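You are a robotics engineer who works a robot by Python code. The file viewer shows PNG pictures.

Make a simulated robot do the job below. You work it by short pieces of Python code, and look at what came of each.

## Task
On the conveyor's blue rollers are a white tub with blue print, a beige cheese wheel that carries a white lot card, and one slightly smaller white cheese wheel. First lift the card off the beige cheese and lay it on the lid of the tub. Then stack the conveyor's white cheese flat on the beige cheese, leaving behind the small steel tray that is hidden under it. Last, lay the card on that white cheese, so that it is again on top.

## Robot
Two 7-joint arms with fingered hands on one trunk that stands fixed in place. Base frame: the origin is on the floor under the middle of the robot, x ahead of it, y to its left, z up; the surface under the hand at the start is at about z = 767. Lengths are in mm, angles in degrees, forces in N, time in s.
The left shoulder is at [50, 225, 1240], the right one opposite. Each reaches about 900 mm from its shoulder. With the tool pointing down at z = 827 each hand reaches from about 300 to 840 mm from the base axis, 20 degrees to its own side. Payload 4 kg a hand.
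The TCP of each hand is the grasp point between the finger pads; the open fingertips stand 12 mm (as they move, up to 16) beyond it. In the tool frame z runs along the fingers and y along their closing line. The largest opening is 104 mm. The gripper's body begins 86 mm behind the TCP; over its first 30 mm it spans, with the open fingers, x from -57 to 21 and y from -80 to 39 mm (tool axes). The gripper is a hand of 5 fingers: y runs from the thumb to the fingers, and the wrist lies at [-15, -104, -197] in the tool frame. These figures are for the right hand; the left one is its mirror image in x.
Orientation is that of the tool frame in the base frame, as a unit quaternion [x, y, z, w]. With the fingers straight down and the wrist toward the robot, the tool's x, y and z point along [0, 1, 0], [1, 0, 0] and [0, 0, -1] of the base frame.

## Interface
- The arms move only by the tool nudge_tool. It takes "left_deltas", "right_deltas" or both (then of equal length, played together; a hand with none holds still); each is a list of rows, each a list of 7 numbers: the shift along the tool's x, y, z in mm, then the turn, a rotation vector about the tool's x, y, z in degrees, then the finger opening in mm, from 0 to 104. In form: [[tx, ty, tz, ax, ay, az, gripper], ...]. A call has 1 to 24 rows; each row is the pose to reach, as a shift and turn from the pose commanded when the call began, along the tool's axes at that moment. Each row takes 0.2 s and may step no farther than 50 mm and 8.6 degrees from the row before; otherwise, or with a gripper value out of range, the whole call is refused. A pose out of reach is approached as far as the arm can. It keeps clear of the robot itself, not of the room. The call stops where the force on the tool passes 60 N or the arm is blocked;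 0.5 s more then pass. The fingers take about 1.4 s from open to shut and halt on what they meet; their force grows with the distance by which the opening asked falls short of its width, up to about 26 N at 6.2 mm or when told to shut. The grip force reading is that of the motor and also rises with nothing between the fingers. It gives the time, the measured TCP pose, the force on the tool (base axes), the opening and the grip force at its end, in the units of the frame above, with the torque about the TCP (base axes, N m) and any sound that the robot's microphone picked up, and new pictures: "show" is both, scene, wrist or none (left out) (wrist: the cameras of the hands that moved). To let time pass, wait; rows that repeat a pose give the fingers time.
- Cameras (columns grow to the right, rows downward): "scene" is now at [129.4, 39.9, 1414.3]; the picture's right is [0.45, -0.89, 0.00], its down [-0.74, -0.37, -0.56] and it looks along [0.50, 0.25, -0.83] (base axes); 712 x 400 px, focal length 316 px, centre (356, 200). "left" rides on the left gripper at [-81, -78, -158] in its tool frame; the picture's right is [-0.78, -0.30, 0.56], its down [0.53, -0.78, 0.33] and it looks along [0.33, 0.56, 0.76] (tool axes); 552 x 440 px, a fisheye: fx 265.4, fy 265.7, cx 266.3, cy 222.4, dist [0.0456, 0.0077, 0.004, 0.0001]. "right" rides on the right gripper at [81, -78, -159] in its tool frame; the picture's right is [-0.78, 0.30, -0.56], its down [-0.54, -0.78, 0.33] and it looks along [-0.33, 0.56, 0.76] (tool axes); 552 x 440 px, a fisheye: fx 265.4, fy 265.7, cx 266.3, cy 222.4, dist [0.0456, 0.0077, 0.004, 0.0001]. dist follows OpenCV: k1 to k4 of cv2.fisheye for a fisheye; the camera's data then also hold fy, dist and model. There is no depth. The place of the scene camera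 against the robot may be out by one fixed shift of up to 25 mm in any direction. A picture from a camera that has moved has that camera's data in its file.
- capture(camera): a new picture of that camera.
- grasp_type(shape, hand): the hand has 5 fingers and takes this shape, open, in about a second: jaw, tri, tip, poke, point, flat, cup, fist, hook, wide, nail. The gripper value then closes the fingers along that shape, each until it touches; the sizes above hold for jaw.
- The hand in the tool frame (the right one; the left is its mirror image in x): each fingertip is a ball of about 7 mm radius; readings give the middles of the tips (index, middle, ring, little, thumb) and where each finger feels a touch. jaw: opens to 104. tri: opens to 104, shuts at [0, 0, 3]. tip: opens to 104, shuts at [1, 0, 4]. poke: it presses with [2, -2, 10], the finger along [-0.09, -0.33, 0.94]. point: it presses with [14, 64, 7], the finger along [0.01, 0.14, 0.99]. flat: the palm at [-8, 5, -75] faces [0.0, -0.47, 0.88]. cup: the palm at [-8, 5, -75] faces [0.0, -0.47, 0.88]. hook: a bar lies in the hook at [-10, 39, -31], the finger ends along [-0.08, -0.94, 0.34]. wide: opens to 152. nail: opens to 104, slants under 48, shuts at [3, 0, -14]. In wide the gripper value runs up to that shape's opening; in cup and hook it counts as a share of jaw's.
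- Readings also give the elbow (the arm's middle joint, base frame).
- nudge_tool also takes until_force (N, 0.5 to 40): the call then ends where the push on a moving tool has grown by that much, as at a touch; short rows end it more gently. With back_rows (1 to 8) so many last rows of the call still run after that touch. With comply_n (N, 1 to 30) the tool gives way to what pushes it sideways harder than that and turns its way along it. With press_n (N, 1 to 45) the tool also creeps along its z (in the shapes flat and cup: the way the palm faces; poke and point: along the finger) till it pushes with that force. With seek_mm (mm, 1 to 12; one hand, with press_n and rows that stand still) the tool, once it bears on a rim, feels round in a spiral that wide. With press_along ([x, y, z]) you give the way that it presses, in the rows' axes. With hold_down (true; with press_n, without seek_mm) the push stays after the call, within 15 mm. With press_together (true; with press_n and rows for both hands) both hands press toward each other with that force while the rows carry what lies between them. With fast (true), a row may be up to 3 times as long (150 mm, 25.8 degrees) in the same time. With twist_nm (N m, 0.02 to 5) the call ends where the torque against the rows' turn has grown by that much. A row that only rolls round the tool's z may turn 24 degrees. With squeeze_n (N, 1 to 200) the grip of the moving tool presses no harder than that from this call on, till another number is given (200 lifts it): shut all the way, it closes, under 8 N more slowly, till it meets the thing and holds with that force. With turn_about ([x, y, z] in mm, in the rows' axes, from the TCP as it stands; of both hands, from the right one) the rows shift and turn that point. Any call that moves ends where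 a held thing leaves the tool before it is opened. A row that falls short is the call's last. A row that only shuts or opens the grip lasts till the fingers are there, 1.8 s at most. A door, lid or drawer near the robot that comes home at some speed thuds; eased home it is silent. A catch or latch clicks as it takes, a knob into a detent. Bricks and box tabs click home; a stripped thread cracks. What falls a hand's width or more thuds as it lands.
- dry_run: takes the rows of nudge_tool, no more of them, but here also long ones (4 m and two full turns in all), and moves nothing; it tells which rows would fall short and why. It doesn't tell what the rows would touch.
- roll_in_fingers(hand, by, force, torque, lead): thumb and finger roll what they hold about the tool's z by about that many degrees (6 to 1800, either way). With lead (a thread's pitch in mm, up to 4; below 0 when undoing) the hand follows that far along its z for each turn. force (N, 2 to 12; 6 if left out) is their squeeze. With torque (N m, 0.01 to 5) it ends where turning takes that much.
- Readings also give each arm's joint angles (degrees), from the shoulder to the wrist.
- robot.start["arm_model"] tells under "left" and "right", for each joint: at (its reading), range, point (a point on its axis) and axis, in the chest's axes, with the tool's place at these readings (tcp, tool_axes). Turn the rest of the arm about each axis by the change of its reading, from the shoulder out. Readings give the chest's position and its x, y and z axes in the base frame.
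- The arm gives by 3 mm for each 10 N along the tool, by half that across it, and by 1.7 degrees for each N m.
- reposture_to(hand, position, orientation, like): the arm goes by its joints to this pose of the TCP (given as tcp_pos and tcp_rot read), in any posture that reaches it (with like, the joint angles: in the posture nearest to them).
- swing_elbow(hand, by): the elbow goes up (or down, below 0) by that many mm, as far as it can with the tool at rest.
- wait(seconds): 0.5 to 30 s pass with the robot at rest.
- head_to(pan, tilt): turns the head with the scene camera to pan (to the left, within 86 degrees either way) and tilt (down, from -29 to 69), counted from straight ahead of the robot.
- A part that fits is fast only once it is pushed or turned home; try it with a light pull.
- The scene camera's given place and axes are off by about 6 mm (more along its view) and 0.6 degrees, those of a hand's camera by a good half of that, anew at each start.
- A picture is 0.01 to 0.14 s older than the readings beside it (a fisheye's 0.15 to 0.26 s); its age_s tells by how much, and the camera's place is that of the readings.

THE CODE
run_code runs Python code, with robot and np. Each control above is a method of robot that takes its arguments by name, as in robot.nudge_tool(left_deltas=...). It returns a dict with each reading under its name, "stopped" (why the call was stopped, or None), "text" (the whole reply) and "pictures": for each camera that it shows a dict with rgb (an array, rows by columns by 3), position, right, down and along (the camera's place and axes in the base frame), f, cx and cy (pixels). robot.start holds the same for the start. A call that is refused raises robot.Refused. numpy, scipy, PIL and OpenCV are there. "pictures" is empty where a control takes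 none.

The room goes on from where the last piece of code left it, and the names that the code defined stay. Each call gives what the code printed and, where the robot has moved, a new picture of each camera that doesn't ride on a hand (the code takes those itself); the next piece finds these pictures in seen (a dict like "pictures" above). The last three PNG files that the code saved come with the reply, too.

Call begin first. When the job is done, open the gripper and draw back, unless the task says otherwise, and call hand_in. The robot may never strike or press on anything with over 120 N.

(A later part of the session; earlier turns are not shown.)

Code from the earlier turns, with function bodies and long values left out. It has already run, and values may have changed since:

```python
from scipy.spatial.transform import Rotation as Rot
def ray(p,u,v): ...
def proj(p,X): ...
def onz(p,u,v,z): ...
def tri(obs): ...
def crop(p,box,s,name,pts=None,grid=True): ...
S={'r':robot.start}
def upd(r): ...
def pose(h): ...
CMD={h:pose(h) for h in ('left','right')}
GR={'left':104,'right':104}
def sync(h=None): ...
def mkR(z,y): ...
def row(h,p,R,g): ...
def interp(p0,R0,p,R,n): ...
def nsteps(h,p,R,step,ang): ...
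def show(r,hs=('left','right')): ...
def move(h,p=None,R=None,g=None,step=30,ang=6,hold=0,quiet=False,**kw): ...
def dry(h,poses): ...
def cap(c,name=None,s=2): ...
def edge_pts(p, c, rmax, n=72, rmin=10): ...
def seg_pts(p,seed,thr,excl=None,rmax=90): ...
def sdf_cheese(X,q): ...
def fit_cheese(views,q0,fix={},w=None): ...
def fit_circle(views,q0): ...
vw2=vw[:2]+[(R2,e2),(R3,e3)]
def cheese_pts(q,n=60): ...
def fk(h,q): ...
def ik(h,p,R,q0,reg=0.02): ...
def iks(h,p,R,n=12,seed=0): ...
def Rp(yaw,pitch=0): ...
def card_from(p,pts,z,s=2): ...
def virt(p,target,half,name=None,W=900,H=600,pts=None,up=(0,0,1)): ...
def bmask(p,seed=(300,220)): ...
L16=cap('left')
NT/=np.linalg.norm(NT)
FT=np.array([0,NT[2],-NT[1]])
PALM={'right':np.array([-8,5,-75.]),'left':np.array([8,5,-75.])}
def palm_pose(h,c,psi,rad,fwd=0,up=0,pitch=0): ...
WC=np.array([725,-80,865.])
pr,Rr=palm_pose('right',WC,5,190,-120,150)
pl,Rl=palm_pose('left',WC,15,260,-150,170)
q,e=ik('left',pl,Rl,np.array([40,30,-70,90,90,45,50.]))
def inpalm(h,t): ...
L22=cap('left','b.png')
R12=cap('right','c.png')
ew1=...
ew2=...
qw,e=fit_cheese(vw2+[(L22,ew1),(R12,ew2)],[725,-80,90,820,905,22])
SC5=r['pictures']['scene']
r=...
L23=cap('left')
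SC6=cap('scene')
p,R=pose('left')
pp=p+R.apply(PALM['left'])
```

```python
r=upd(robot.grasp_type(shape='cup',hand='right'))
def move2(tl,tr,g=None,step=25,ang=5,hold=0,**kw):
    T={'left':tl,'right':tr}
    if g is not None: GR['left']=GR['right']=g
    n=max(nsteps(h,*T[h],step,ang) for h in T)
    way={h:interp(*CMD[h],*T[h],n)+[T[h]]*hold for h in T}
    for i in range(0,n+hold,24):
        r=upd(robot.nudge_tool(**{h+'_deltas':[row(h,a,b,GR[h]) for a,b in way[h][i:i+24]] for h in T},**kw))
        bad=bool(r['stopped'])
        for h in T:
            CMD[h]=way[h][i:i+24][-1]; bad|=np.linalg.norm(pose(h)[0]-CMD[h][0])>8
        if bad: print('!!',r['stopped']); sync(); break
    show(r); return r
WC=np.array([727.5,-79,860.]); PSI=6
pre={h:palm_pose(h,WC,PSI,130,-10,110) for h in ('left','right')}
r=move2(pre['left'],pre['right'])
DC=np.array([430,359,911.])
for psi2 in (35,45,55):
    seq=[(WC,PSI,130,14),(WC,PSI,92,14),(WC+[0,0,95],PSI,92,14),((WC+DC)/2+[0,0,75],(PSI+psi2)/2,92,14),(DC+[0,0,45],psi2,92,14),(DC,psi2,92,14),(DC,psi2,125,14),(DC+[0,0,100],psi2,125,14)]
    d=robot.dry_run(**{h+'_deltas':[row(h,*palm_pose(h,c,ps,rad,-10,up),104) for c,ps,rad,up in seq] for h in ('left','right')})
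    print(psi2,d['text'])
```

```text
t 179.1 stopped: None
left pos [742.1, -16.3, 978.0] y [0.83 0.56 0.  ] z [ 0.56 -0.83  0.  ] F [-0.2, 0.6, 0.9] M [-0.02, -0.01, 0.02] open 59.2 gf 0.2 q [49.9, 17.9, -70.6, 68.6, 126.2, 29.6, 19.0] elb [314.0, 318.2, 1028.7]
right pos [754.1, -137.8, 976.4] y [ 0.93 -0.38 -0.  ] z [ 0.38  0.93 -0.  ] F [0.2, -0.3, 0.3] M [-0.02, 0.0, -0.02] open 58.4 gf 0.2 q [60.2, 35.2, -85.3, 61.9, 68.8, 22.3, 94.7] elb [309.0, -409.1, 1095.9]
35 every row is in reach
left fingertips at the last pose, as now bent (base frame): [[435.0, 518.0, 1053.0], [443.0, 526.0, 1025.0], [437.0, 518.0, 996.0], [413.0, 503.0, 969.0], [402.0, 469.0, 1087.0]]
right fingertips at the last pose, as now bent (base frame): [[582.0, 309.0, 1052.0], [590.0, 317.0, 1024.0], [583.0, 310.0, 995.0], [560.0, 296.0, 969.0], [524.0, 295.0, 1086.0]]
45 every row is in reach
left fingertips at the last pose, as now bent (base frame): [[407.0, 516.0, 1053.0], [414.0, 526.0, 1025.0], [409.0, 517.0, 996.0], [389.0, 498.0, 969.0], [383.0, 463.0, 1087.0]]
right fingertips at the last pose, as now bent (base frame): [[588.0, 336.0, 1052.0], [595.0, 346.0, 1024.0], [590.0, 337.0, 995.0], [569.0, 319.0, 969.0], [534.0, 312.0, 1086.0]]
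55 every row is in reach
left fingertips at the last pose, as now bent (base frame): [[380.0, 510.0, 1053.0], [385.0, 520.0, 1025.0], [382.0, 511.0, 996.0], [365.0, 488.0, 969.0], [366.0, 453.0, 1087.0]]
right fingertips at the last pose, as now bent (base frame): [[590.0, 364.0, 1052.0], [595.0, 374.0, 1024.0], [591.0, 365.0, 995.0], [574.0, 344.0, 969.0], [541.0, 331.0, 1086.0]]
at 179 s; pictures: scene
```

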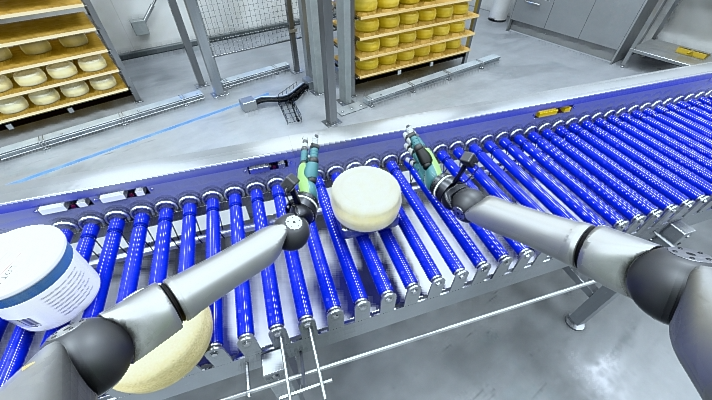

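```python
def carry_rows(c,shift,yaw,n,hold=0,ease=False):
    rows={}
    for h in ('left','right'):
        R0=CMD[h][1]; rows[h+'_deltas']=[]
        for i in list(range(1,n+1))+[n]*hold:
            s=i/n
            if ease: s=(1-np.cos(np.pi*s))/2
            rows[h+'_deltas'].append([float(x) for x in [*R0.inv().apply(np.array(shift,float)*s),*R0.inv().apply([0,0,yaw*s]),GR[h]]])
    rows['turn_about']=[float(x) for x in CMD['right'][1].inv().apply(np.array(c)-pose('right')[0])]
    return rows
def carry(c,shift,yaw,n,hold=0,ease=False,**kw):
    r=upd(robot.nudge_tool(**carry_rows(c,shift,yaw,n,hold,ease),**kw))
    Rz=Rot.from_rotvec([0,0,yaw],degrees=True)
    for h in ('left','right'):
        if r['stopped']: sync(h)
        else: CMD[h]=(np.array(c)+shift+Rz.apply(CMD[h][0]-c),Rz*CMD[h][1])
    show(r); return r
def palms():
    return {h:pose(h)[0]+pose(h)[1].apply(PALM[h]) for h in ('left','right')}
c=WC+[0,0,110]
print(palms())
r=carry(c,np.array([-20,20,10.]),6,4)
print(CMD['left'][0],CMD['right'][0],palms())
r=move2(*[palm_pose(h,WC,PSI,125,-10,14) for h in ('left','right')],step=12)
L24=cap('left');R13=cap('right')
virt(L24,WC,170,'a.png',1000,700,pts=cheese_pts([727.5,-79,92,818,902,18]));virt(R13,WC,170,'b.png',1000,700,pts=cheese_pts([727.5,-79,92,818,902,18]));
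virt(cap('scene'),WC,200,'c.png',1000,700,pts=cheese_pts([727.5,-79,92,818,902,18]));
```

```text
{'left': array([704.15,  48.57, 969.91]), 'right': array([ 730.44, -209.15,  968.42])}
t 180.4 stopped: None
left pos [715.7, 5.6, 988.2] y [0.77 0.64 0.  ] z [ 0.64 -0.77 -0.01] F [0.3, -0.4, -0.9] M [0.01, 0.03, 0.03] open 59.2 gf 0.2 q [47.5, 22.3, -70.6, 80.0, 134.8, 40.4, 9.0] elb [296.7, 340.2, 1018.5]
right pos [741.5, -115.5, 986.8] y [ 0.96 -0.28 -0.  ] z [0.28 0.96 0.  ] F [0.3, 0.5, -0.3] M [-0.02, -0.02, 0.03] open 58.4 gf 0.0 q [64.2, 35.2, -91.6, 62.9, 63.2, 24.6, 103.6] elb [321.6, -411.1, 1110.2]
[715.18   5.5  988.  ] [ 740.75 -114.8   988.  ] {'left': array([671.23,  66.27, 980.73]), 'right': array([ 725.33, -188.89,  978.67])}
t 183.0 stopped: None
left pos [742.7, -20.9, 881.2] y [0.83 0.56 0.  ] z [ 0.56 -0.83  0.  ] F [-0.4, -0.6, 0.5] M [-0.02, 0.0, 0.0] open 59.2 gf 0.1 q [47.0, 9.9, -75.3, 48.4, 99.0, 31.2, 48.8] elb [308.4, 267.0, 1006.2]
right pos [754.9, -132.5, 881.2] y [ 0.93 -0.37 -0.01] z [0.37 0.93 0.  ] F [-0.8, -0.1, 0.1] M [-0.02, 0.01, 0.03] open 58.4 gf 0.1 q [56.1, 23.4, -93.7, 39.2, 61.9, 36.3, 106.9] elb [324.8, -346.2, 1054.4]
at 183 s; pictures: scene, a.png, b.png, c.png
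```

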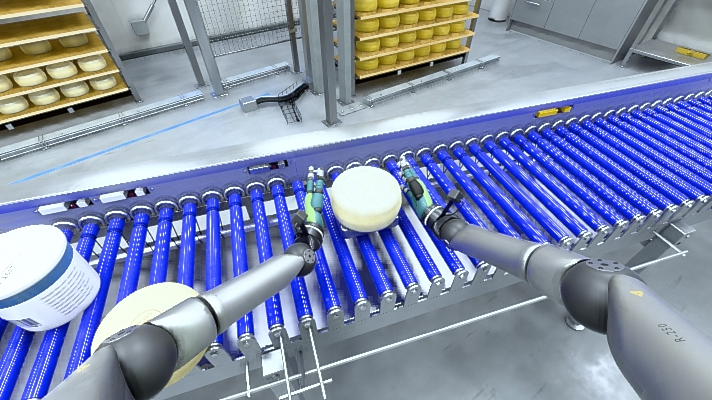

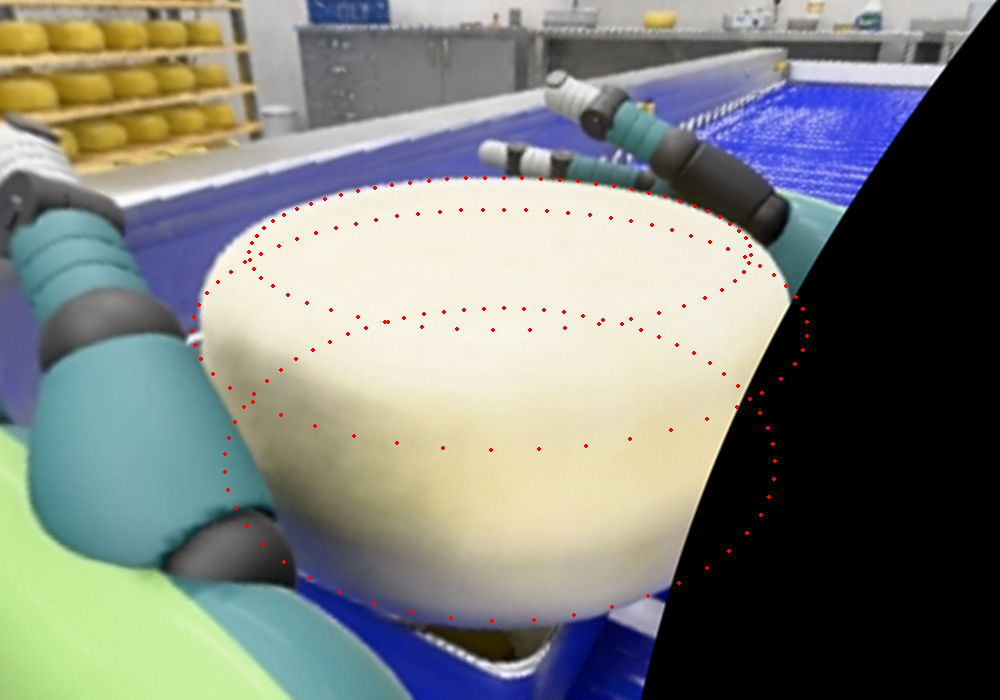

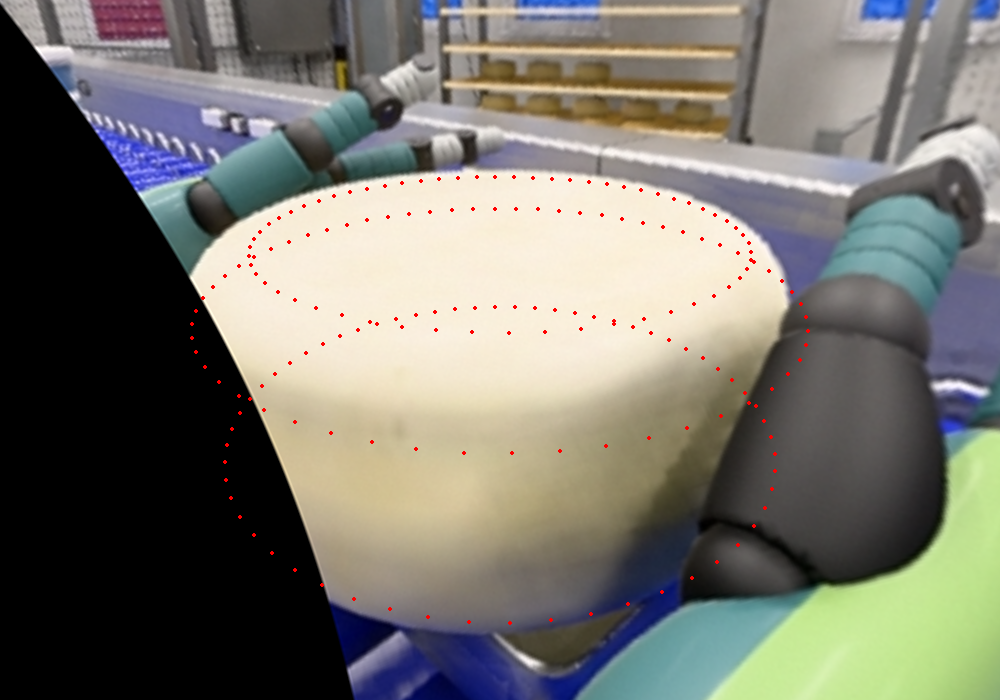

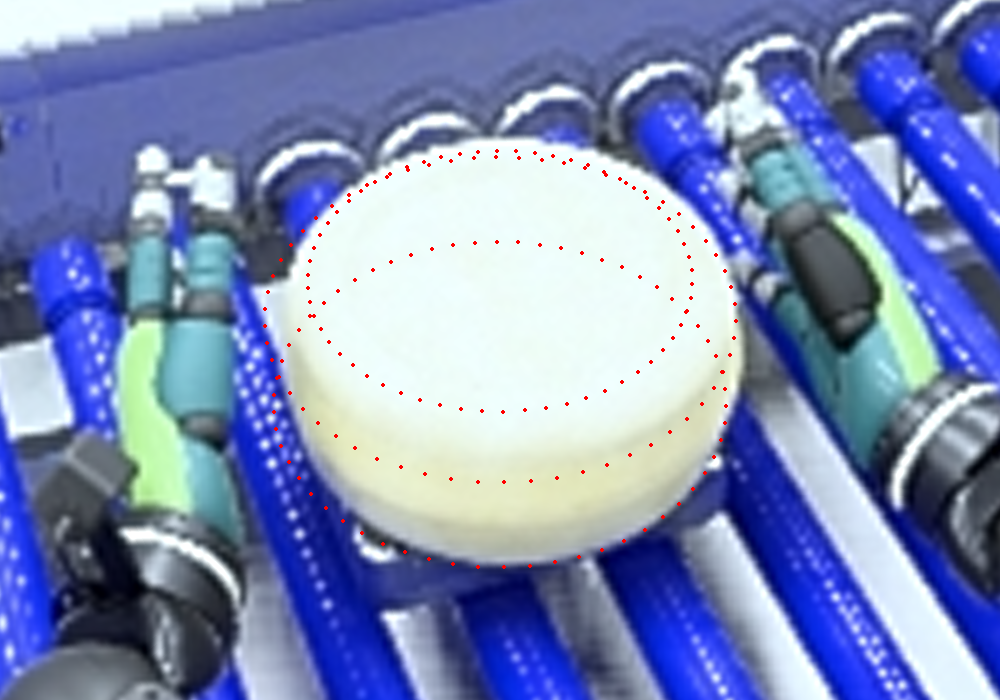

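```python
nvec=np.array([-np.sin(np.radians(PSI)),np.cos(np.radians(PSI)),0]);fvec=np.array([np.cos(np.radians(PSI)),np.sin(np.radians(PSI)),0])
for h in ('left','right'):
    r=move(h,*palm_pose(h,WC,PSI,112,-10,14),step=5,quiet=True)
    r=move(h,*palm_pose(h,WC,PSI,86,-10,14),step=1.2,until_force=2.5)
    r=upd(robot.wait(seconds=0.5));print(r[h+'_mean force'],r[h+'_moment'])
    d=palms()[h]-WC;print(h,d@fvec,d@nvec,d[2])
L24=cap('left');R13=cap('right')
virt(L24,WC,170,'a.png',1000,700);virt(R13,WC,170,'b.png',1000,700);
virt(cap('scene'),WC,200,'c.png',1000,700);
```

```text
!! stopped in row 20 (left hand): the force on the tool changed by as much as was asked; the commanded pose now lies on the row's line, as far along as the tool got err 5.630854196052718
t 188.3 stopped: stopped in row 20 (left hand): the force on the tool changed by as much as was asked; the commanded pose now lies on the row's line, as far along as the tool got
left pos [746.3, -53.8, 881.7] y [ 0.83  0.56 -0.  ] z [ 0.56 -0.83 -0.  ] F [-0.4, 1.7, 0.4] M [0.03, 0.03, -0.06] open 59.2 gf 0.0 q [47.6, 4.6, -74.6, 43.1, 97.8, 31.2, 48.8] elb [311.1, 232.5, 1006.4]
left_touch [None, None, None, None, [-16.7, -11.4, -68.1]]
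[-0.15, 1.13, 1.03] [0.02, 0.04, -0.02]
left -9.777454725966567 91.6458024499522 13.836822968191882
!! stopped in row 17 (right hand): the force on the tool changed by as much as was asked; the commanded pose now lies on the row's line, as far along as the tool got err 8.615015233041698
t 193.6 stopped: stopped in row 17 (right hand): the force on the tool changed by as much as was asked; the commanded pose now lies on the row's line, as far along as the tool got
right pos [750.1, -102.8, 881.4] y [ 0.93 -0.37 -0.01] z [ 0.37  0.93 -0.  ] F [-0.7, -1.0, 2.9] M [-0.09, 0.05, 0.0] open 58.4 gf 0.0 q [55.0, 22.4, -90.5, 42.1, 63.4, 33.4, 101.7] elb [323.0, -342.1, 1049.5]
left_touch [None, None, None, None, [-17.2, -10.5, -69.0]]
right_touch [None, None, None, None, [14.8, -11.0, -70.1]]
[-0.47, -0.92, 2.63] [-0.12, 0.09, 0.06]
right -9.992111091855712 -95.66307873298898 12.689259026866694
at 194 s; pictures: scene, a.png, b.png, c.png
```

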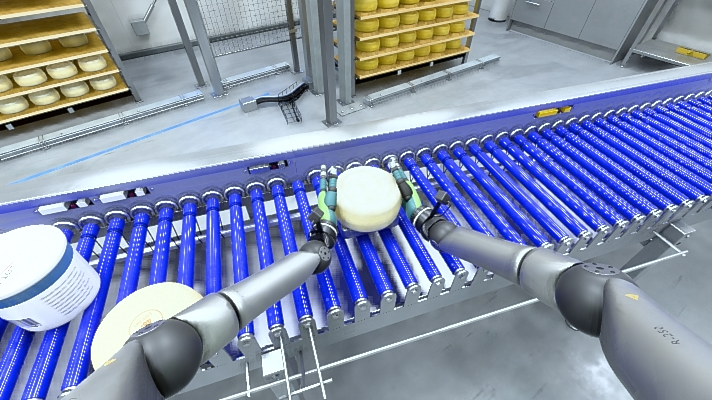

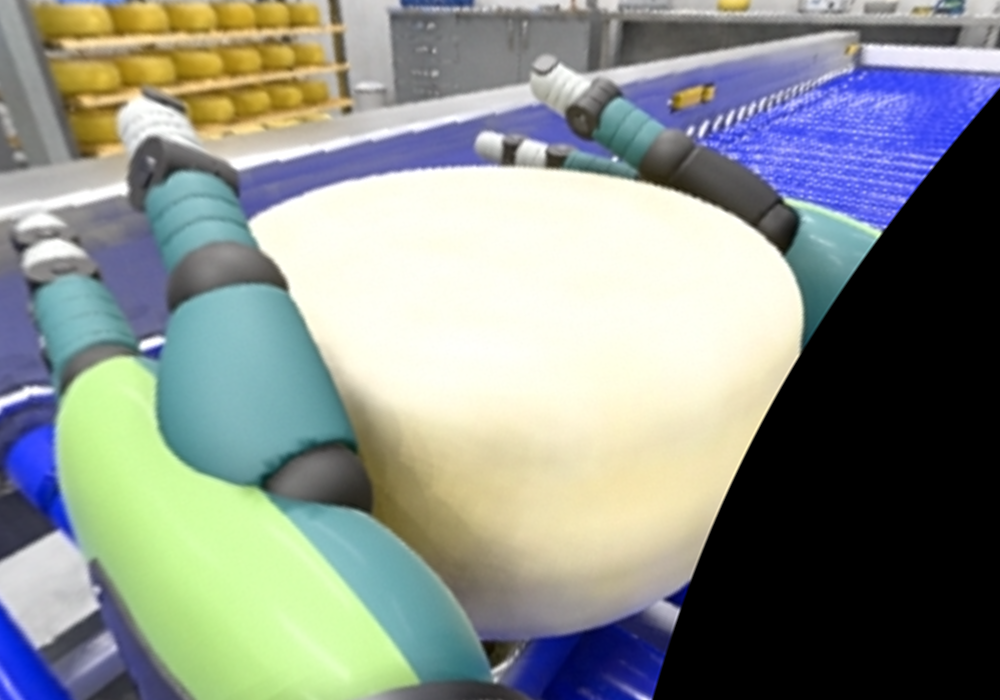

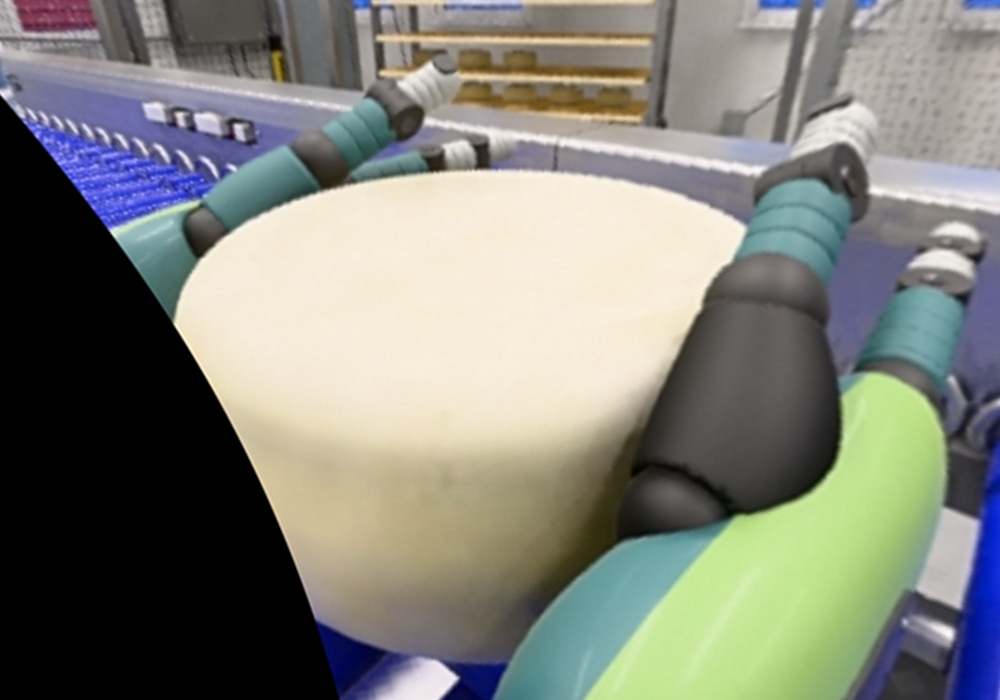

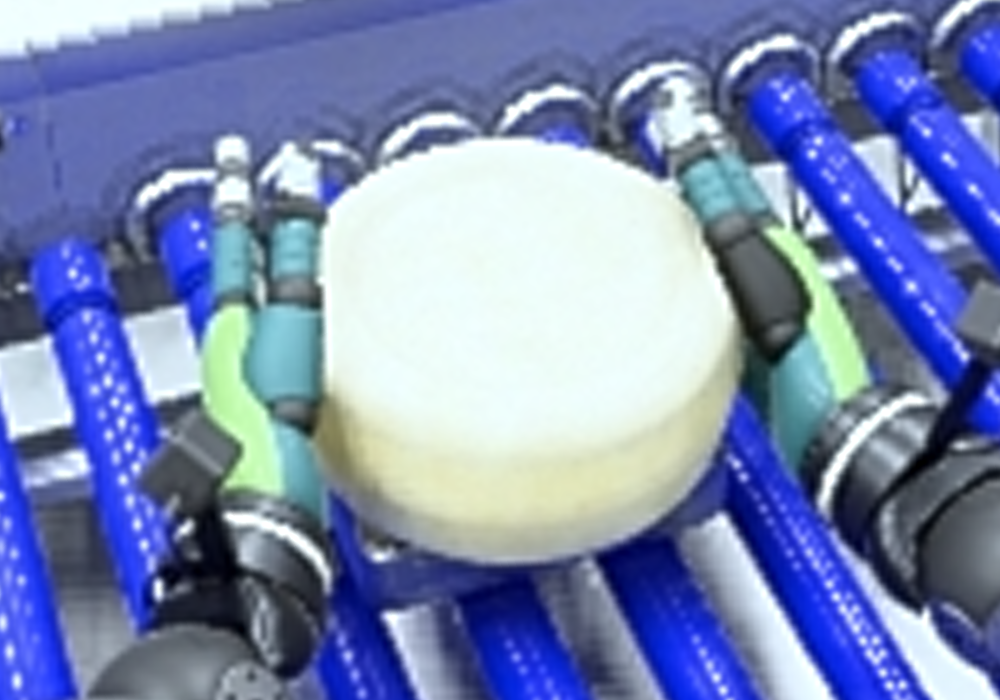

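```python
def palm_pose(h,c,psi,rad,fwd=0,up=0,tilt=0):
    a=np.radians(psi);b=np.radians(tilt);s=1 if h=='right' else -1
    f=np.array([np.cos(a),np.sin(a),0]);n0=s*np.array([-np.sin(a),np.cos(a),0])
    n=n0*np.cos(b)+np.array([0,0,np.sin(b)])
    R=mkR(NT[2]*n+FT[2]*f,NT[1]*n+FT[1]*f)
    pp=np.array(c,float)-rad*n0+fwd*f+[0,0,up]
    return pp-R.apply(PALM[h]),R
WC=WC-2*nvec
FW,UP,TI=-17,22,7
sync()
r=move2(*[palm_pose(h,WC,PSI,104,-10,16) for h in ('left','right')],step=4)
r=move2(*[palm_pose(h,WC,PSI,104,FW,UP,TI) for h in ('left','right')],step=4,ang=2)
for h in ('left','right'):
    r=move(h,*palm_pose(h,WC,PSI,78,FW,UP,TI),step=1.2,until_force=2.5,quiet=True)
    r=upd(robot.wait(seconds=0.5));print(r[h+'_mean force'],r[h+'_moment'],r.get(h+'_touch'))
    d=palms()[h]-WC;print(h,d@fvec,d@nvec,d[2])
print(r['text'])
L24=cap('left');R13=cap('right')
virt(L24,WC,170,'a.png',1000,700);virt(R13,WC,170,'b.png',1000,700);
virt(cap('scene'),WC,200,'c.png',1000,700);
```

```text
t 195.1 stopped: None
left pos [743.0, -43.1, 882.6] y [ 0.83  0.56 -0.  ] z [ 0.56 -0.83 -0.  ] F [1.0, 0.2, -0.7] M [-0.01, 0.0, -0.01] open 59.2 gf 0.0 q [46.8, 6.7, -73.7, 46.2, 98.7, 30.9, 46.9] elb [308.5, 245.8, 1003.9]
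right pos [753.1, -112.8, 881.7] y [ 0.92 -0.38  0.  ] z [ 0.38  0.92 -0.  ] F [0.2, -0.2, -0.7] M [0.01, 0.01, -0.02] open 58.4 gf 0.1 q [55.1, 22.9, -90.4, 41.6, 62.9, 33.9, 102.3] elb [323.1, -345.0, 1051.2]
t 196.4 stopped: None
left pos [738.2, -42.1, 897.7] y [ 0.83  0.56 -0.06] z [ 0.56 -0.82  0.11] F [0.3, 0.0, 0.0] M [-0.03, -0.01, 0.01] open 59.2 gf 0.1 q [46.1, 7.1, -73.4, 47.8, 95.9, 33.8, 54.9] elb [307.5, 249.8, 1002.8]
right pos [745.4, -117.1, 898.5] y [ 0.92 -0.38 -0.06] z [0.38 0.92 0.11] F [0.2, -0.7, -0.3] M [-0.01, -0.02, -0.01] open 58.4 gf 0.1 q [54.0, 24.7, -88.4, 45.2, 64.6, 35.9, 105.0] elb [314.5, -352.3, 1048.3]
!! stopped in row 14 (left hand): the force on the tool changed by as much as was asked; the commanded pose now lies on the row's line, as far along as the tool got err 14.12821569633521
[-0.08, 1.64, -0.1] [0.07, 0.05, -0.03] [None, None, None, [51.1, 20.3, -73.3], None]
left -17.90598991841646 92.02504475444924 21.222691305538888
!! stopped in row 13 (right hand): the force on the tool changed by as much as was asked; the commanded pose now lies on the row's line, as far along as the tool got err 14.063358919256506
[0.63, -1.76, -0.32] [-0.07, -0.03, 0.03] [None, None, None, [-51.4, 25.9, -68.9], None]
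right -18.35542196585461 -91.82205343256283 21.029533378030806
t: 203.8
left_tcp_pos: [738.2, -54.4, 897.2]
left_tcp_rot: [0.295, 0.599, -0.365, 0.648]
left_wrist_force: [-0.5, 1.7, 0.3]
left_mean force: [0.28, 1.08, 0.14]
left_moment: [0.04, -0.01, -0.02]
left_opening: 60.1
left_grasp_force: 0.0
left_shape: cup
left_fingertips: [[-18.8, 99.8, -28.4], [9.5, 110.4, -23.8], [37.6, 99.8, -26.7], [64.1, 76.5, -40.1], [-52.7, 40.5, -34.8]]
left_touch: [-, -, -, [51.9, 30.7, -64.9], -]
left_joint angles: [46.2, 5.3, -73.1, 46.0, 95.4, 33.8, 54.6]
left_elbow: [309.0, 239.1, 1003.6]
right_tcp_pos: [743.0, -104.4, 897.3]
right_tcp_rot: [0.565, 0.356, 0.607, -0.43]
right_wrist_force: [-0.1, -1.8, -0.7]
right_mean force: [0.63, -1.76, -0.32]
right_moment: [-0.07, -0.03, 0.03]
right_opening: 59.7
right_grasp_force: 0.0
right_shape: cup
right_fingertips: [[19.2, 99.2, -28.4], [-8.7, 108.4, -21.9], [-38.6, 101.3, -28.0], [-65.2, 78.4, -41.8], [52.7, 41.3, -35.4]]
right_touch: [-, -, -, [-51.4, 25.9, -68.9], -]
right_joint angles: [53.5, 23.9, -87.3, 45.8, 64.9, 35.0, 103.0]
right_elbow: [316.8, -349.5, 1046.1]
chest position: [0.2, -0.2, 1239.4]
chest axes: [[1.0, 0.0, 0.0], [0.0, 1.0, 0.0], [0.0, 0.0, 1.0]]
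head pan, tilt: [-5.0, 45.0]
at 204 s; pictures: scene, a.png, b.png, c.png
```

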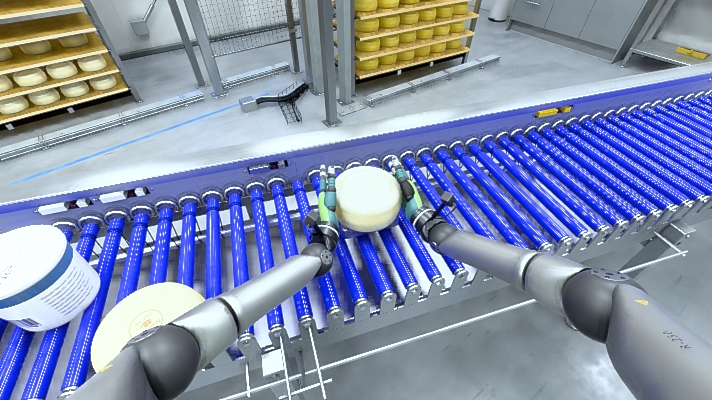

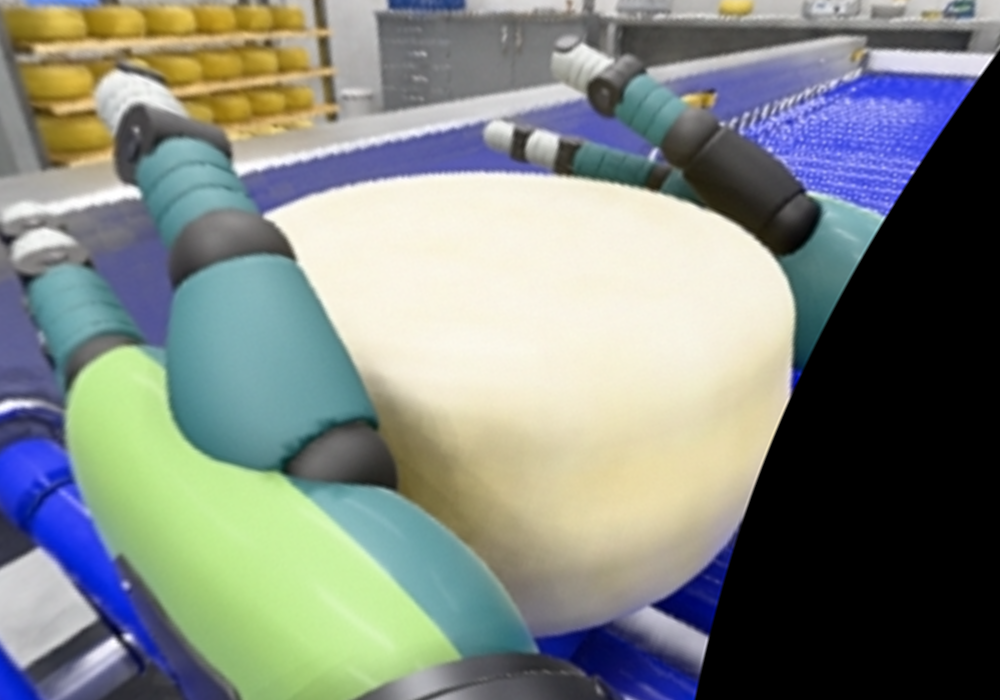

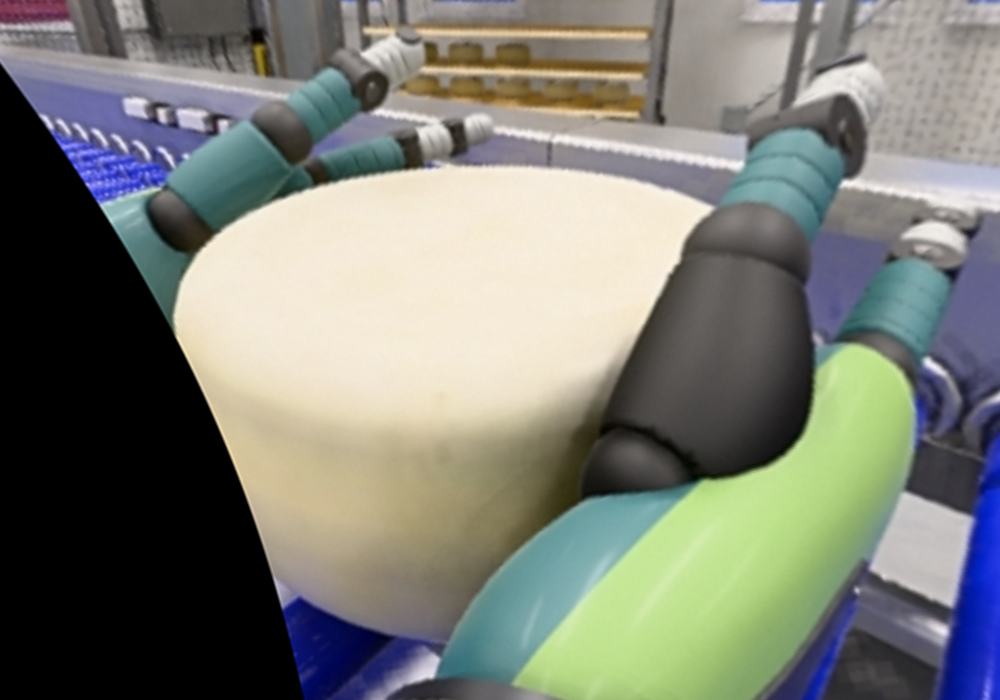

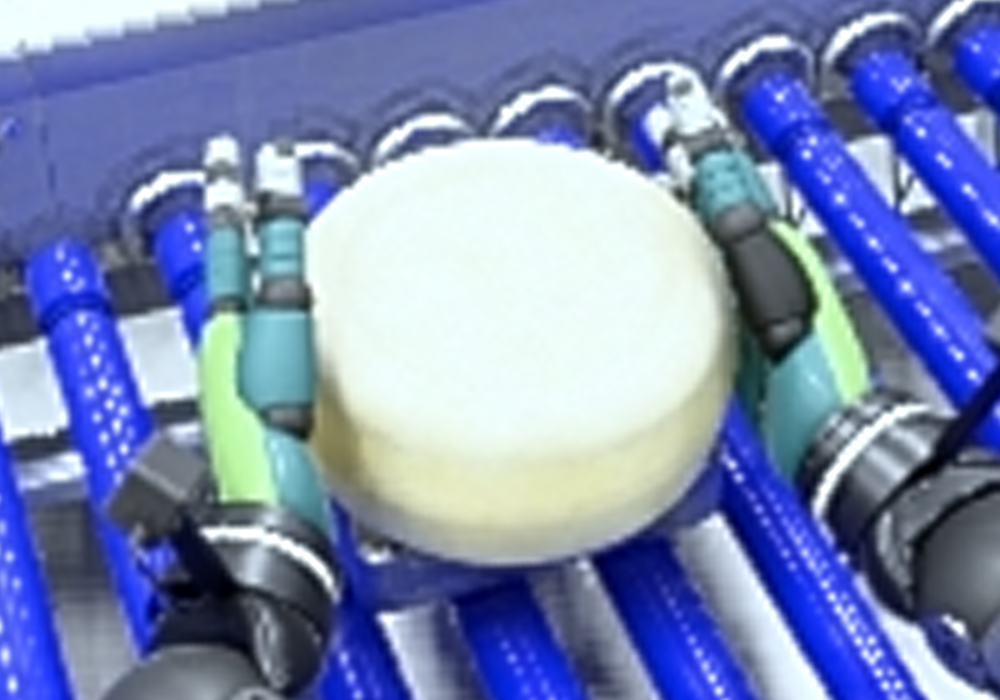

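```python
TI=2
sync()
r=move2(*[palm_pose(h,WC,PSI,91.5,FW,UP-1,TI) for h in ('left','right')],step=2,ang=1)
def status(r):
    for h in ('left','right'):
        t=r.get(h+'_touch')
        print(h,'meanF',r.get(h+'_mean force'),'touch',[None if x is None else inpalm(h,[x])[0] for x in t] if t else None,'tips',inpalm(h,r[h+'_fingertips']))
    pl=palms();print('palms',pl,'mid',(pl['left']+pl['right'])/2,'gap',np.linalg.norm(pl['left']-pl['right']))
r=carry(WC,np.zeros(3),0,1,hold=9,press_n=12,press_together=True)
status(r);print(r['text'][-600:])
```

```text
t 205.3 stopped: None
left pos [739.0, -55.0, 891.4] y [ 0.82  0.57 -0.01] z [ 0.57 -0.82  0.03] F [0.2, -0.6, 0.2] M [0.0, 0.04, 0.01] open 60.1 gf 0.0 q [45.9, 5.7, -71.7, 47.3, 98.2, 31.4, 46.3] elb [309.3, 241.3, 1002.2]
right pos [746.0, -102.2, 893.9] y [ 0.93 -0.38 -0.02] z [0.38 0.93 0.03] F [-0.4, 0.1, 0.2] M [0.01, -0.03, -0.04] open 59.7 gf 0.1 q [54.0, 24.5, -87.1, 47.0, 64.3, 31.9, 99.3] elb [316.3, -356.5, 1050.1]
t 207.8 stopped: None
left pos [740.8, -59.6, 890.2] y [ 0.83  0.56 -0.01] z [ 0.56 -0.83  0.02] F [-1.0, 12.0, -0.6] M [0.27, 0.01, -0.23] open 59.3 gf 0.0 q [46.1, 4.7, -71.6, 45.9, 97.9, 31.1, 46.2] elb [307.8, 234.4, 1000.1]
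right pos [745.4, -98.1, 891.5] y [ 0.93 -0.38 -0.01] z [0.38 0.93 0.02] F [0.9, -10.2, -0.4] M [-0.45, -0.07, 0.23] open 59.6 gf 0.1 q [53.7, 24.4, -86.5, 47.4, 64.4, 31.1, 97.7] elb [313.8, -351.8, 1043.9]
left_touch [None, None, None, [50.1, 20.2, -73.2], None]
right_touch [None, None, None, [-52.0, 25.7, -70.8], None]
left meanF [-2.61, 10.39, 0.44] touch [None, None, None, [14.0, -6.0, -42.0], None] tips [[106.0, -4.0, 27.0], [117.0, -4.0, -2.0], [106.0, -2.0, -30.0], [79.0, -1.0, -56.0], [50.0, 19.0, 61.0]]
right meanF [1.12, -8.9, 0.23] touch [None, None, None, [20.0, -6.0, -44.0], None] tips [[105.0, -3.0, 27.0], [116.0, -2.0, -1.0], [107.0, -4.0, -31.0], [80.0, -3.0, -57.0], [51.0, 18.0, 61.0]]
palms {'left': array([702.69,   4.98, 880.66]), 'right': array([ 721.8 , -169.3 ,  882.17])} mid [712.24 -82.16 881.42] gap 175.33430160729188
3]
right_opening: 59.6
right_grasp_force: 0.1
right_shape: cup
right_fingertips: [[19.2, 99.2, -28.4], [-8.7, 108.4, -21.9], [-38.6, 101.3, -28.0], [-65.0, 77.4, -40.1], [52.7, 41.3, -35.4]]
right_touch: [-, -, -, [-52.0, 25.7, -70.8], -]
right_joint angles: [53.7, 24.4, -86.5, 47.4, 64.4, 31.1, 97.7]
right_elbow: [313.8, -351.8, 1043.9]
left joints allow a turn about the tool's z of: [20.0, -30.0]
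right joints allow a turn about the tool's z of: [40.0, -20.0]
chest position: [0.2, -0.1, 1239.4]
chest axes: [[1.0, 0.0, 0.0], [0.0, 1.0, -0.0001], [0.0, 0.0001, 1.0]]
head pan, tilt: [-5.0, 45.0]
at 208 s; pictures: scene
```

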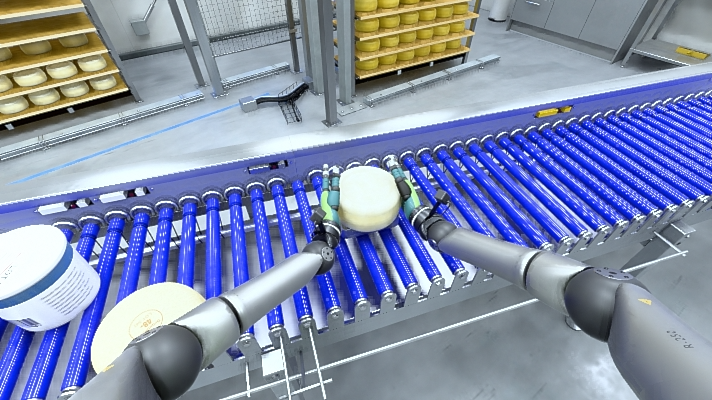

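```python
r=carry(WC,np.zeros(3),0,1,hold=7,press_n=32,press_together=True)
status(r)
GR['left']=GR['right']=0
r=carry(WC,np.zeros(3),0,1,hold=9,press_n=32,press_together=True,squeeze_n=10)
status(r)
L24=cap('left');R13=cap('right')
virt(L24,WC,170,'a.png',1000,700);virt(R13,WC,170,'b.png',1000,700);
virt(cap('scene'),WC,200,'c.png',1000,700);
```

```text
t 209.9 stopped: None
left pos [740.9, -49.5, 889.3] y [ 0.83  0.56 -0.01] z [ 0.56 -0.83  0.01] F [-2.8, 22.7, 1.2] M [0.51, 0.1, -0.55] open 59.9 gf 0.1 q [45.9, 6.2, -71.0, 47.2, 97.5, 30.1, 46.1] elb [304.3, 243.8, 1000.8]
right pos [742.8, -84.1, 888.7] y [ 0.93 -0.38  0.  ] z [ 0.38  0.93 -0.  ] F [3.5, -29.0, 0.5] M [-1.1, -0.23, 0.5] open 59.7 gf 0.0 q [52.7, 23.6, -84.1, 48.7, 65.4, 29.0, 93.1] elb [311.6, -347.6, 1040.4]
left_touch [None, None, None, [51.5, 25.9, -68.9], [-14.4, -13.1, -69.7]]
right_touch [None, None, None, [-50.8, 27.5, -70.8], None]
left meanF [-3.83, 21.84, 1.76] touch [None, None, None, [21.0, -4.0, -44.0], [-13.0, 13.0, 22.0]] tips [[106.0, -4.0, 27.0], [117.0, -4.0, -2.0], [106.0, -2.0, -30.0], [80.0, -5.0, -56.0], [50.0, 19.0, 62.0]]
right meanF [3.08, -25.66, 0.76] touch [None, None, None, [22.0, -7.0, -43.0], None] tips [[105.0, -3.0, 27.0], [116.0, -2.0, -1.0], [107.0, -4.0, -31.0], [80.0, -2.0, -57.0], [51.0, 18.0, 61.0]]
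palms {'left': array([703.  ,  15.31, 880.53]), 'right': array([ 719.01, -155.44,  881.  ])} mid [711.   -70.06 880.76] gap 171.4957947816688
t 216.9 stopped: None
left pos [728.2, 32.9, 884.7] y [ 0.82  0.57 -0.01] z [ 0.57 -0.82  0.03] F [-1.3, 23.4, -0.8] M [-0.11, -0.27, -0.27] open 22.0 gf 10.4 q [42.6, 17.6, -69.3, 57.1, 94.4, 29.4, 50.4] elb [286.5, 313.1, 998.2]
right pos [734.1, -2.4, 889.6] y [ 0.92 -0.39  0.01] z [ 0.39  0.92 -0.01] F [1.8, -27.0, 5.4] M [-1.29, -0.23, 0.31] open 34.9 gf 10.0 q [48.4, 16.0, -75.3, 49.6, 69.5, 24.3, 78.3] elb [311.4, -304.1, 1015.5]
left_touch [[-11.0, 57.3, -1.5], [10.2, 42.2, -57.0], [31.8, 42.4, -57.9], None, None]
right_touch [None, [-9.7, 48.3, -49.3], [-33.2, 49.7, -50.5], [-51.2, 25.4, -71.2], None]
left meanF [-1.58, 23.5, 0.02] touch [[81.0, 40.0, 19.0], [41.0, -2.0, -2.0], [41.0, -3.0, -24.0], None, None] tips [[85.0, 38.0, 23.0], [98.0, 36.0, -1.0], [97.0, 24.0, -27.0], [79.0, 2.0, -56.0], [54.0, 13.0, 53.0]]
right meanF [2.05, -27.46, 5.66] touch [None, [50.0, 2.0, -2.0], [51.0, 1.0, -25.0], [20.0, -6.0, -43.0], None] tips [[102.0, 5.0, 27.0], [103.0, 32.0, -0.0], [98.0, 22.0, -28.0], [79.0, -2.0, -55.0], [53.0, 14.0, 53.0]]
palms {'left': array([689.75,  97.16, 874.38]), 'right': array([709.85, -73.61, 882.2 ])} mid [699.8   11.77 878.29] gap 172.12752558736298
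at 217 s; pictures: scene, a.png, b.png, c.png
```

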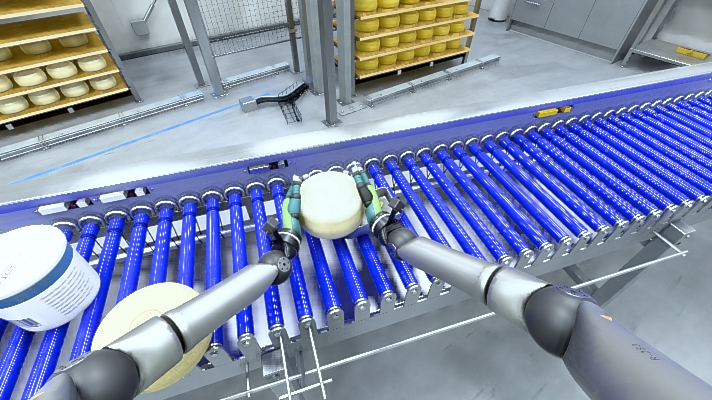

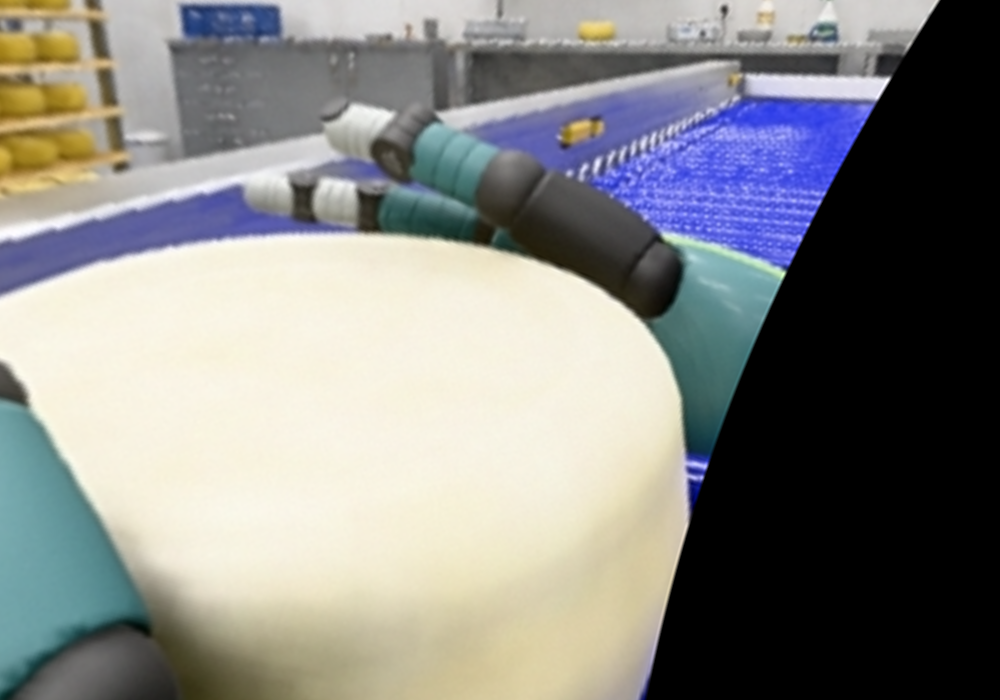

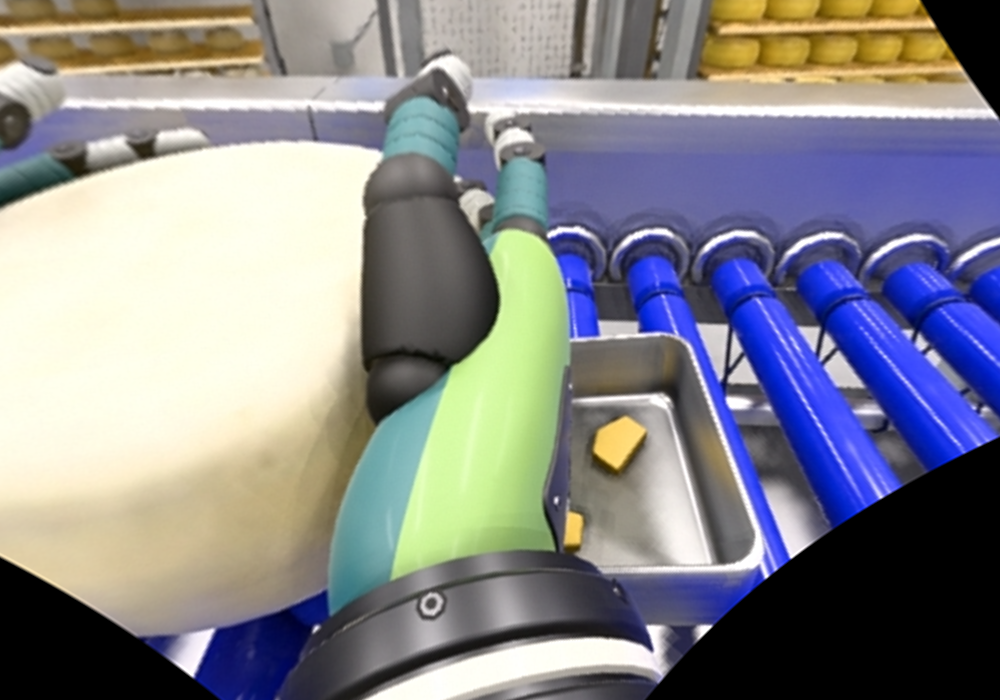

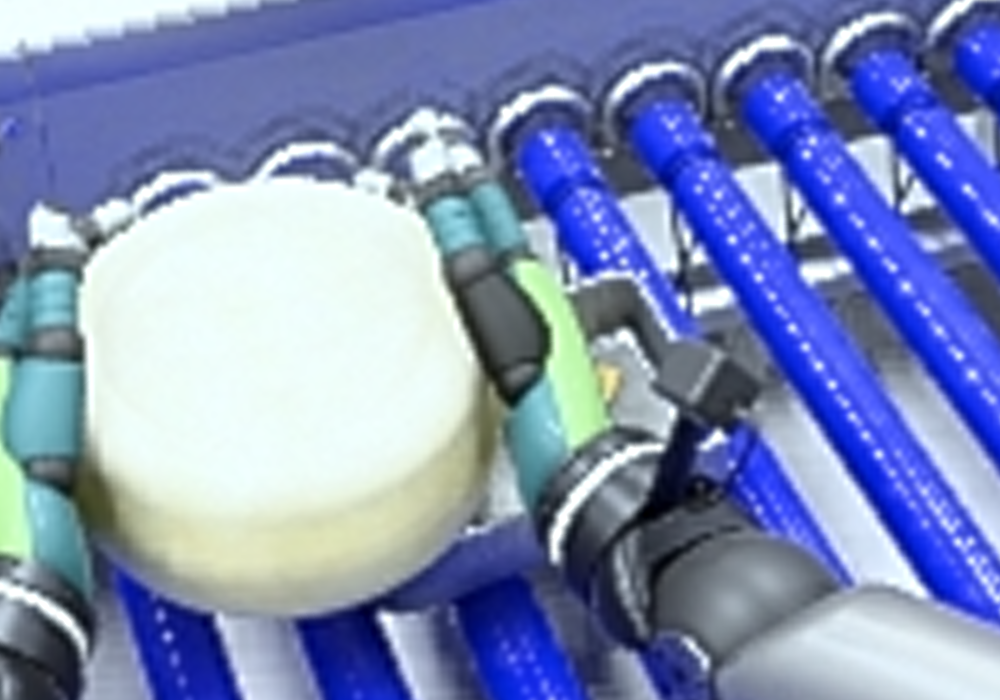

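```python
print(S['r']['text'])
r=upd(robot.wait(seconds=1));status(r)
z=[0,0,0,0,0,0,0]
print(robot.dry_run(left_deltas=[z],right_deltas=[z])['text'])
for h in ('left','right'):
    p,R=pose(h);print(h,[(p+R.apply(t)).round(0).tolist() for t in r[h+'_fingertips']])
crop(SC6,(290,150,430,260),7,'a.png');crop(cap('scene'),(290,150,430,260),7,'b.png')
R14=cap('right','c.png')
```

```text
t: 216.9
left_tcp_pos: [728.2, 32.9, 884.7]
left_tcp_rot: [0.319, 0.619, -0.338, 0.633]
left_wrist_force: [-1.3, 23.4, -0.8]
left_mean force: [-1.58, 23.5, 0.02]
left_moment: [-0.11, -0.27, -0.27]
left_opening: 22.0
left_grasp_force: 10.4
left_shape: cup
left_fingertips: [[-15.2, 62.2, -1.7], [9.1, 74.2, 2.8], [35.2, 79.0, -8.3], [63.9, 73.8, -36.0], [-45.0, 46.4, -37.8]]
left_touch: [[-11.0, 57.3, -1.5], [10.2, 42.2, -57.0], [31.8, 42.4, -57.9], -, -]
left_joint angles: [42.6, 17.6, -69.3, 57.1, 94.4, 29.4, 50.4]
left_elbow: [286.5, 313.1, 998.2]
right_tcp_pos: [734.1, -2.4, 889.6]
right_tcp_rot: [0.589, 0.396, 0.588, -0.388]
right_wrist_force: [1.8, -27.0, 5.4]
right_mean force: [2.05, -27.46, 5.66]
right_moment: [-1.29, -0.23, 0.31]
right_opening: 34.9
right_grasp_force: 10.0
right_shape: cup
right_fingertips: [[19.1, 92.7, -22.2], [-8.5, 80.8, 1.2], [-36.3, 80.6, -9.2], [-63.2, 75.8, -39.2], [44.6, 44.7, -37.7]]
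right_touch: [-, [-9.7, 48.3, -49.3], [-33.2, 49.7, -50.5], [-51.2, 25.4, -71.2], -]
right_joint angles: [48.4, 16.0, -75.3, 49.6, 69.5, 24.3, 78.3]
right_elbow: [311.4, -304.1, 1015.5]
left joints allow a turn about the tool's z of: [40.0, -40.0]
right joints allow a turn about the tool's z of: [20.0, -30.0]
chest position: [0.2, -0.3, 1239.4]
chest axes: [[1.0, 0.0, 0.0], [0.0, 1.0, 0.0001], [0.0, -0.0001, 1.0]]
head pan, tilt: [-5.0, 45.0]
left meanF [-1.63, 24.14, 0.01] touch [[81.0, 39.0, 19.0], [41.0, -1.0, -2.0], [42.0, -2.0, -24.0], None, None] tips [[85.0, 38.0, 23.0], [98.0, 36.0, -1.0], [97.0, 24.0, -27.0], [79.0, 2.0, -56.0], [54.0, 13.0, 53.0]]
right meanF [2.23, -26.62, 5.75] touch [None, [50.0, 2.0, -3.0], [51.0, 1.0, -25.0], [21.0, -6.0, -43.0], None] tips [[102.0, 5.0, 27.0], [103.0, 32.0, -0.0], [98.0, 22.0, -28.0], [80.0, -2.0, -53.0], [53.0, 14.0, 53.0]]
palms {'left': array([689.75,  97.16, 874.38]), 'right': array([709.85, -73.61, 882.2 ])} mid [699.8   11.77 878.29] gap 172.12752558736298
every row is in reach
left fingertips at the last pose, as now bent (base frame): [[780.0, 54.0, 903.0], [793.0, 56.0, 879.0], [789.0, 66.0, 853.0], [770.0, 86.0, 823.0], [746.0, 76.0, 932.0]]
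right fingertips at the last pose, as now bent (base frame): [[807.0, -39.0, 906.0], [804.0, -12.0, 879.0], [801.0, -21.0, 852.0], [784.0, -46.0, 825.0], [757.0, -37.0, 931.0]]
left [[778.0, 70.0, 899.0], [791.0, 72.0, 875.0], [789.0, 83.0, 848.0], [769.0, 102.0, 819.0], [745.0, 92.0, 928.0]]
right [[811.0, -58.0, 910.0], [809.0, -33.0, 882.0], [805.0, -42.0, 854.0], [790.0, -68.0, 829.0], [761.0, -54.0, 935.0]]
at 218 s; pictures: scene, a.png, b.png, c.png
```

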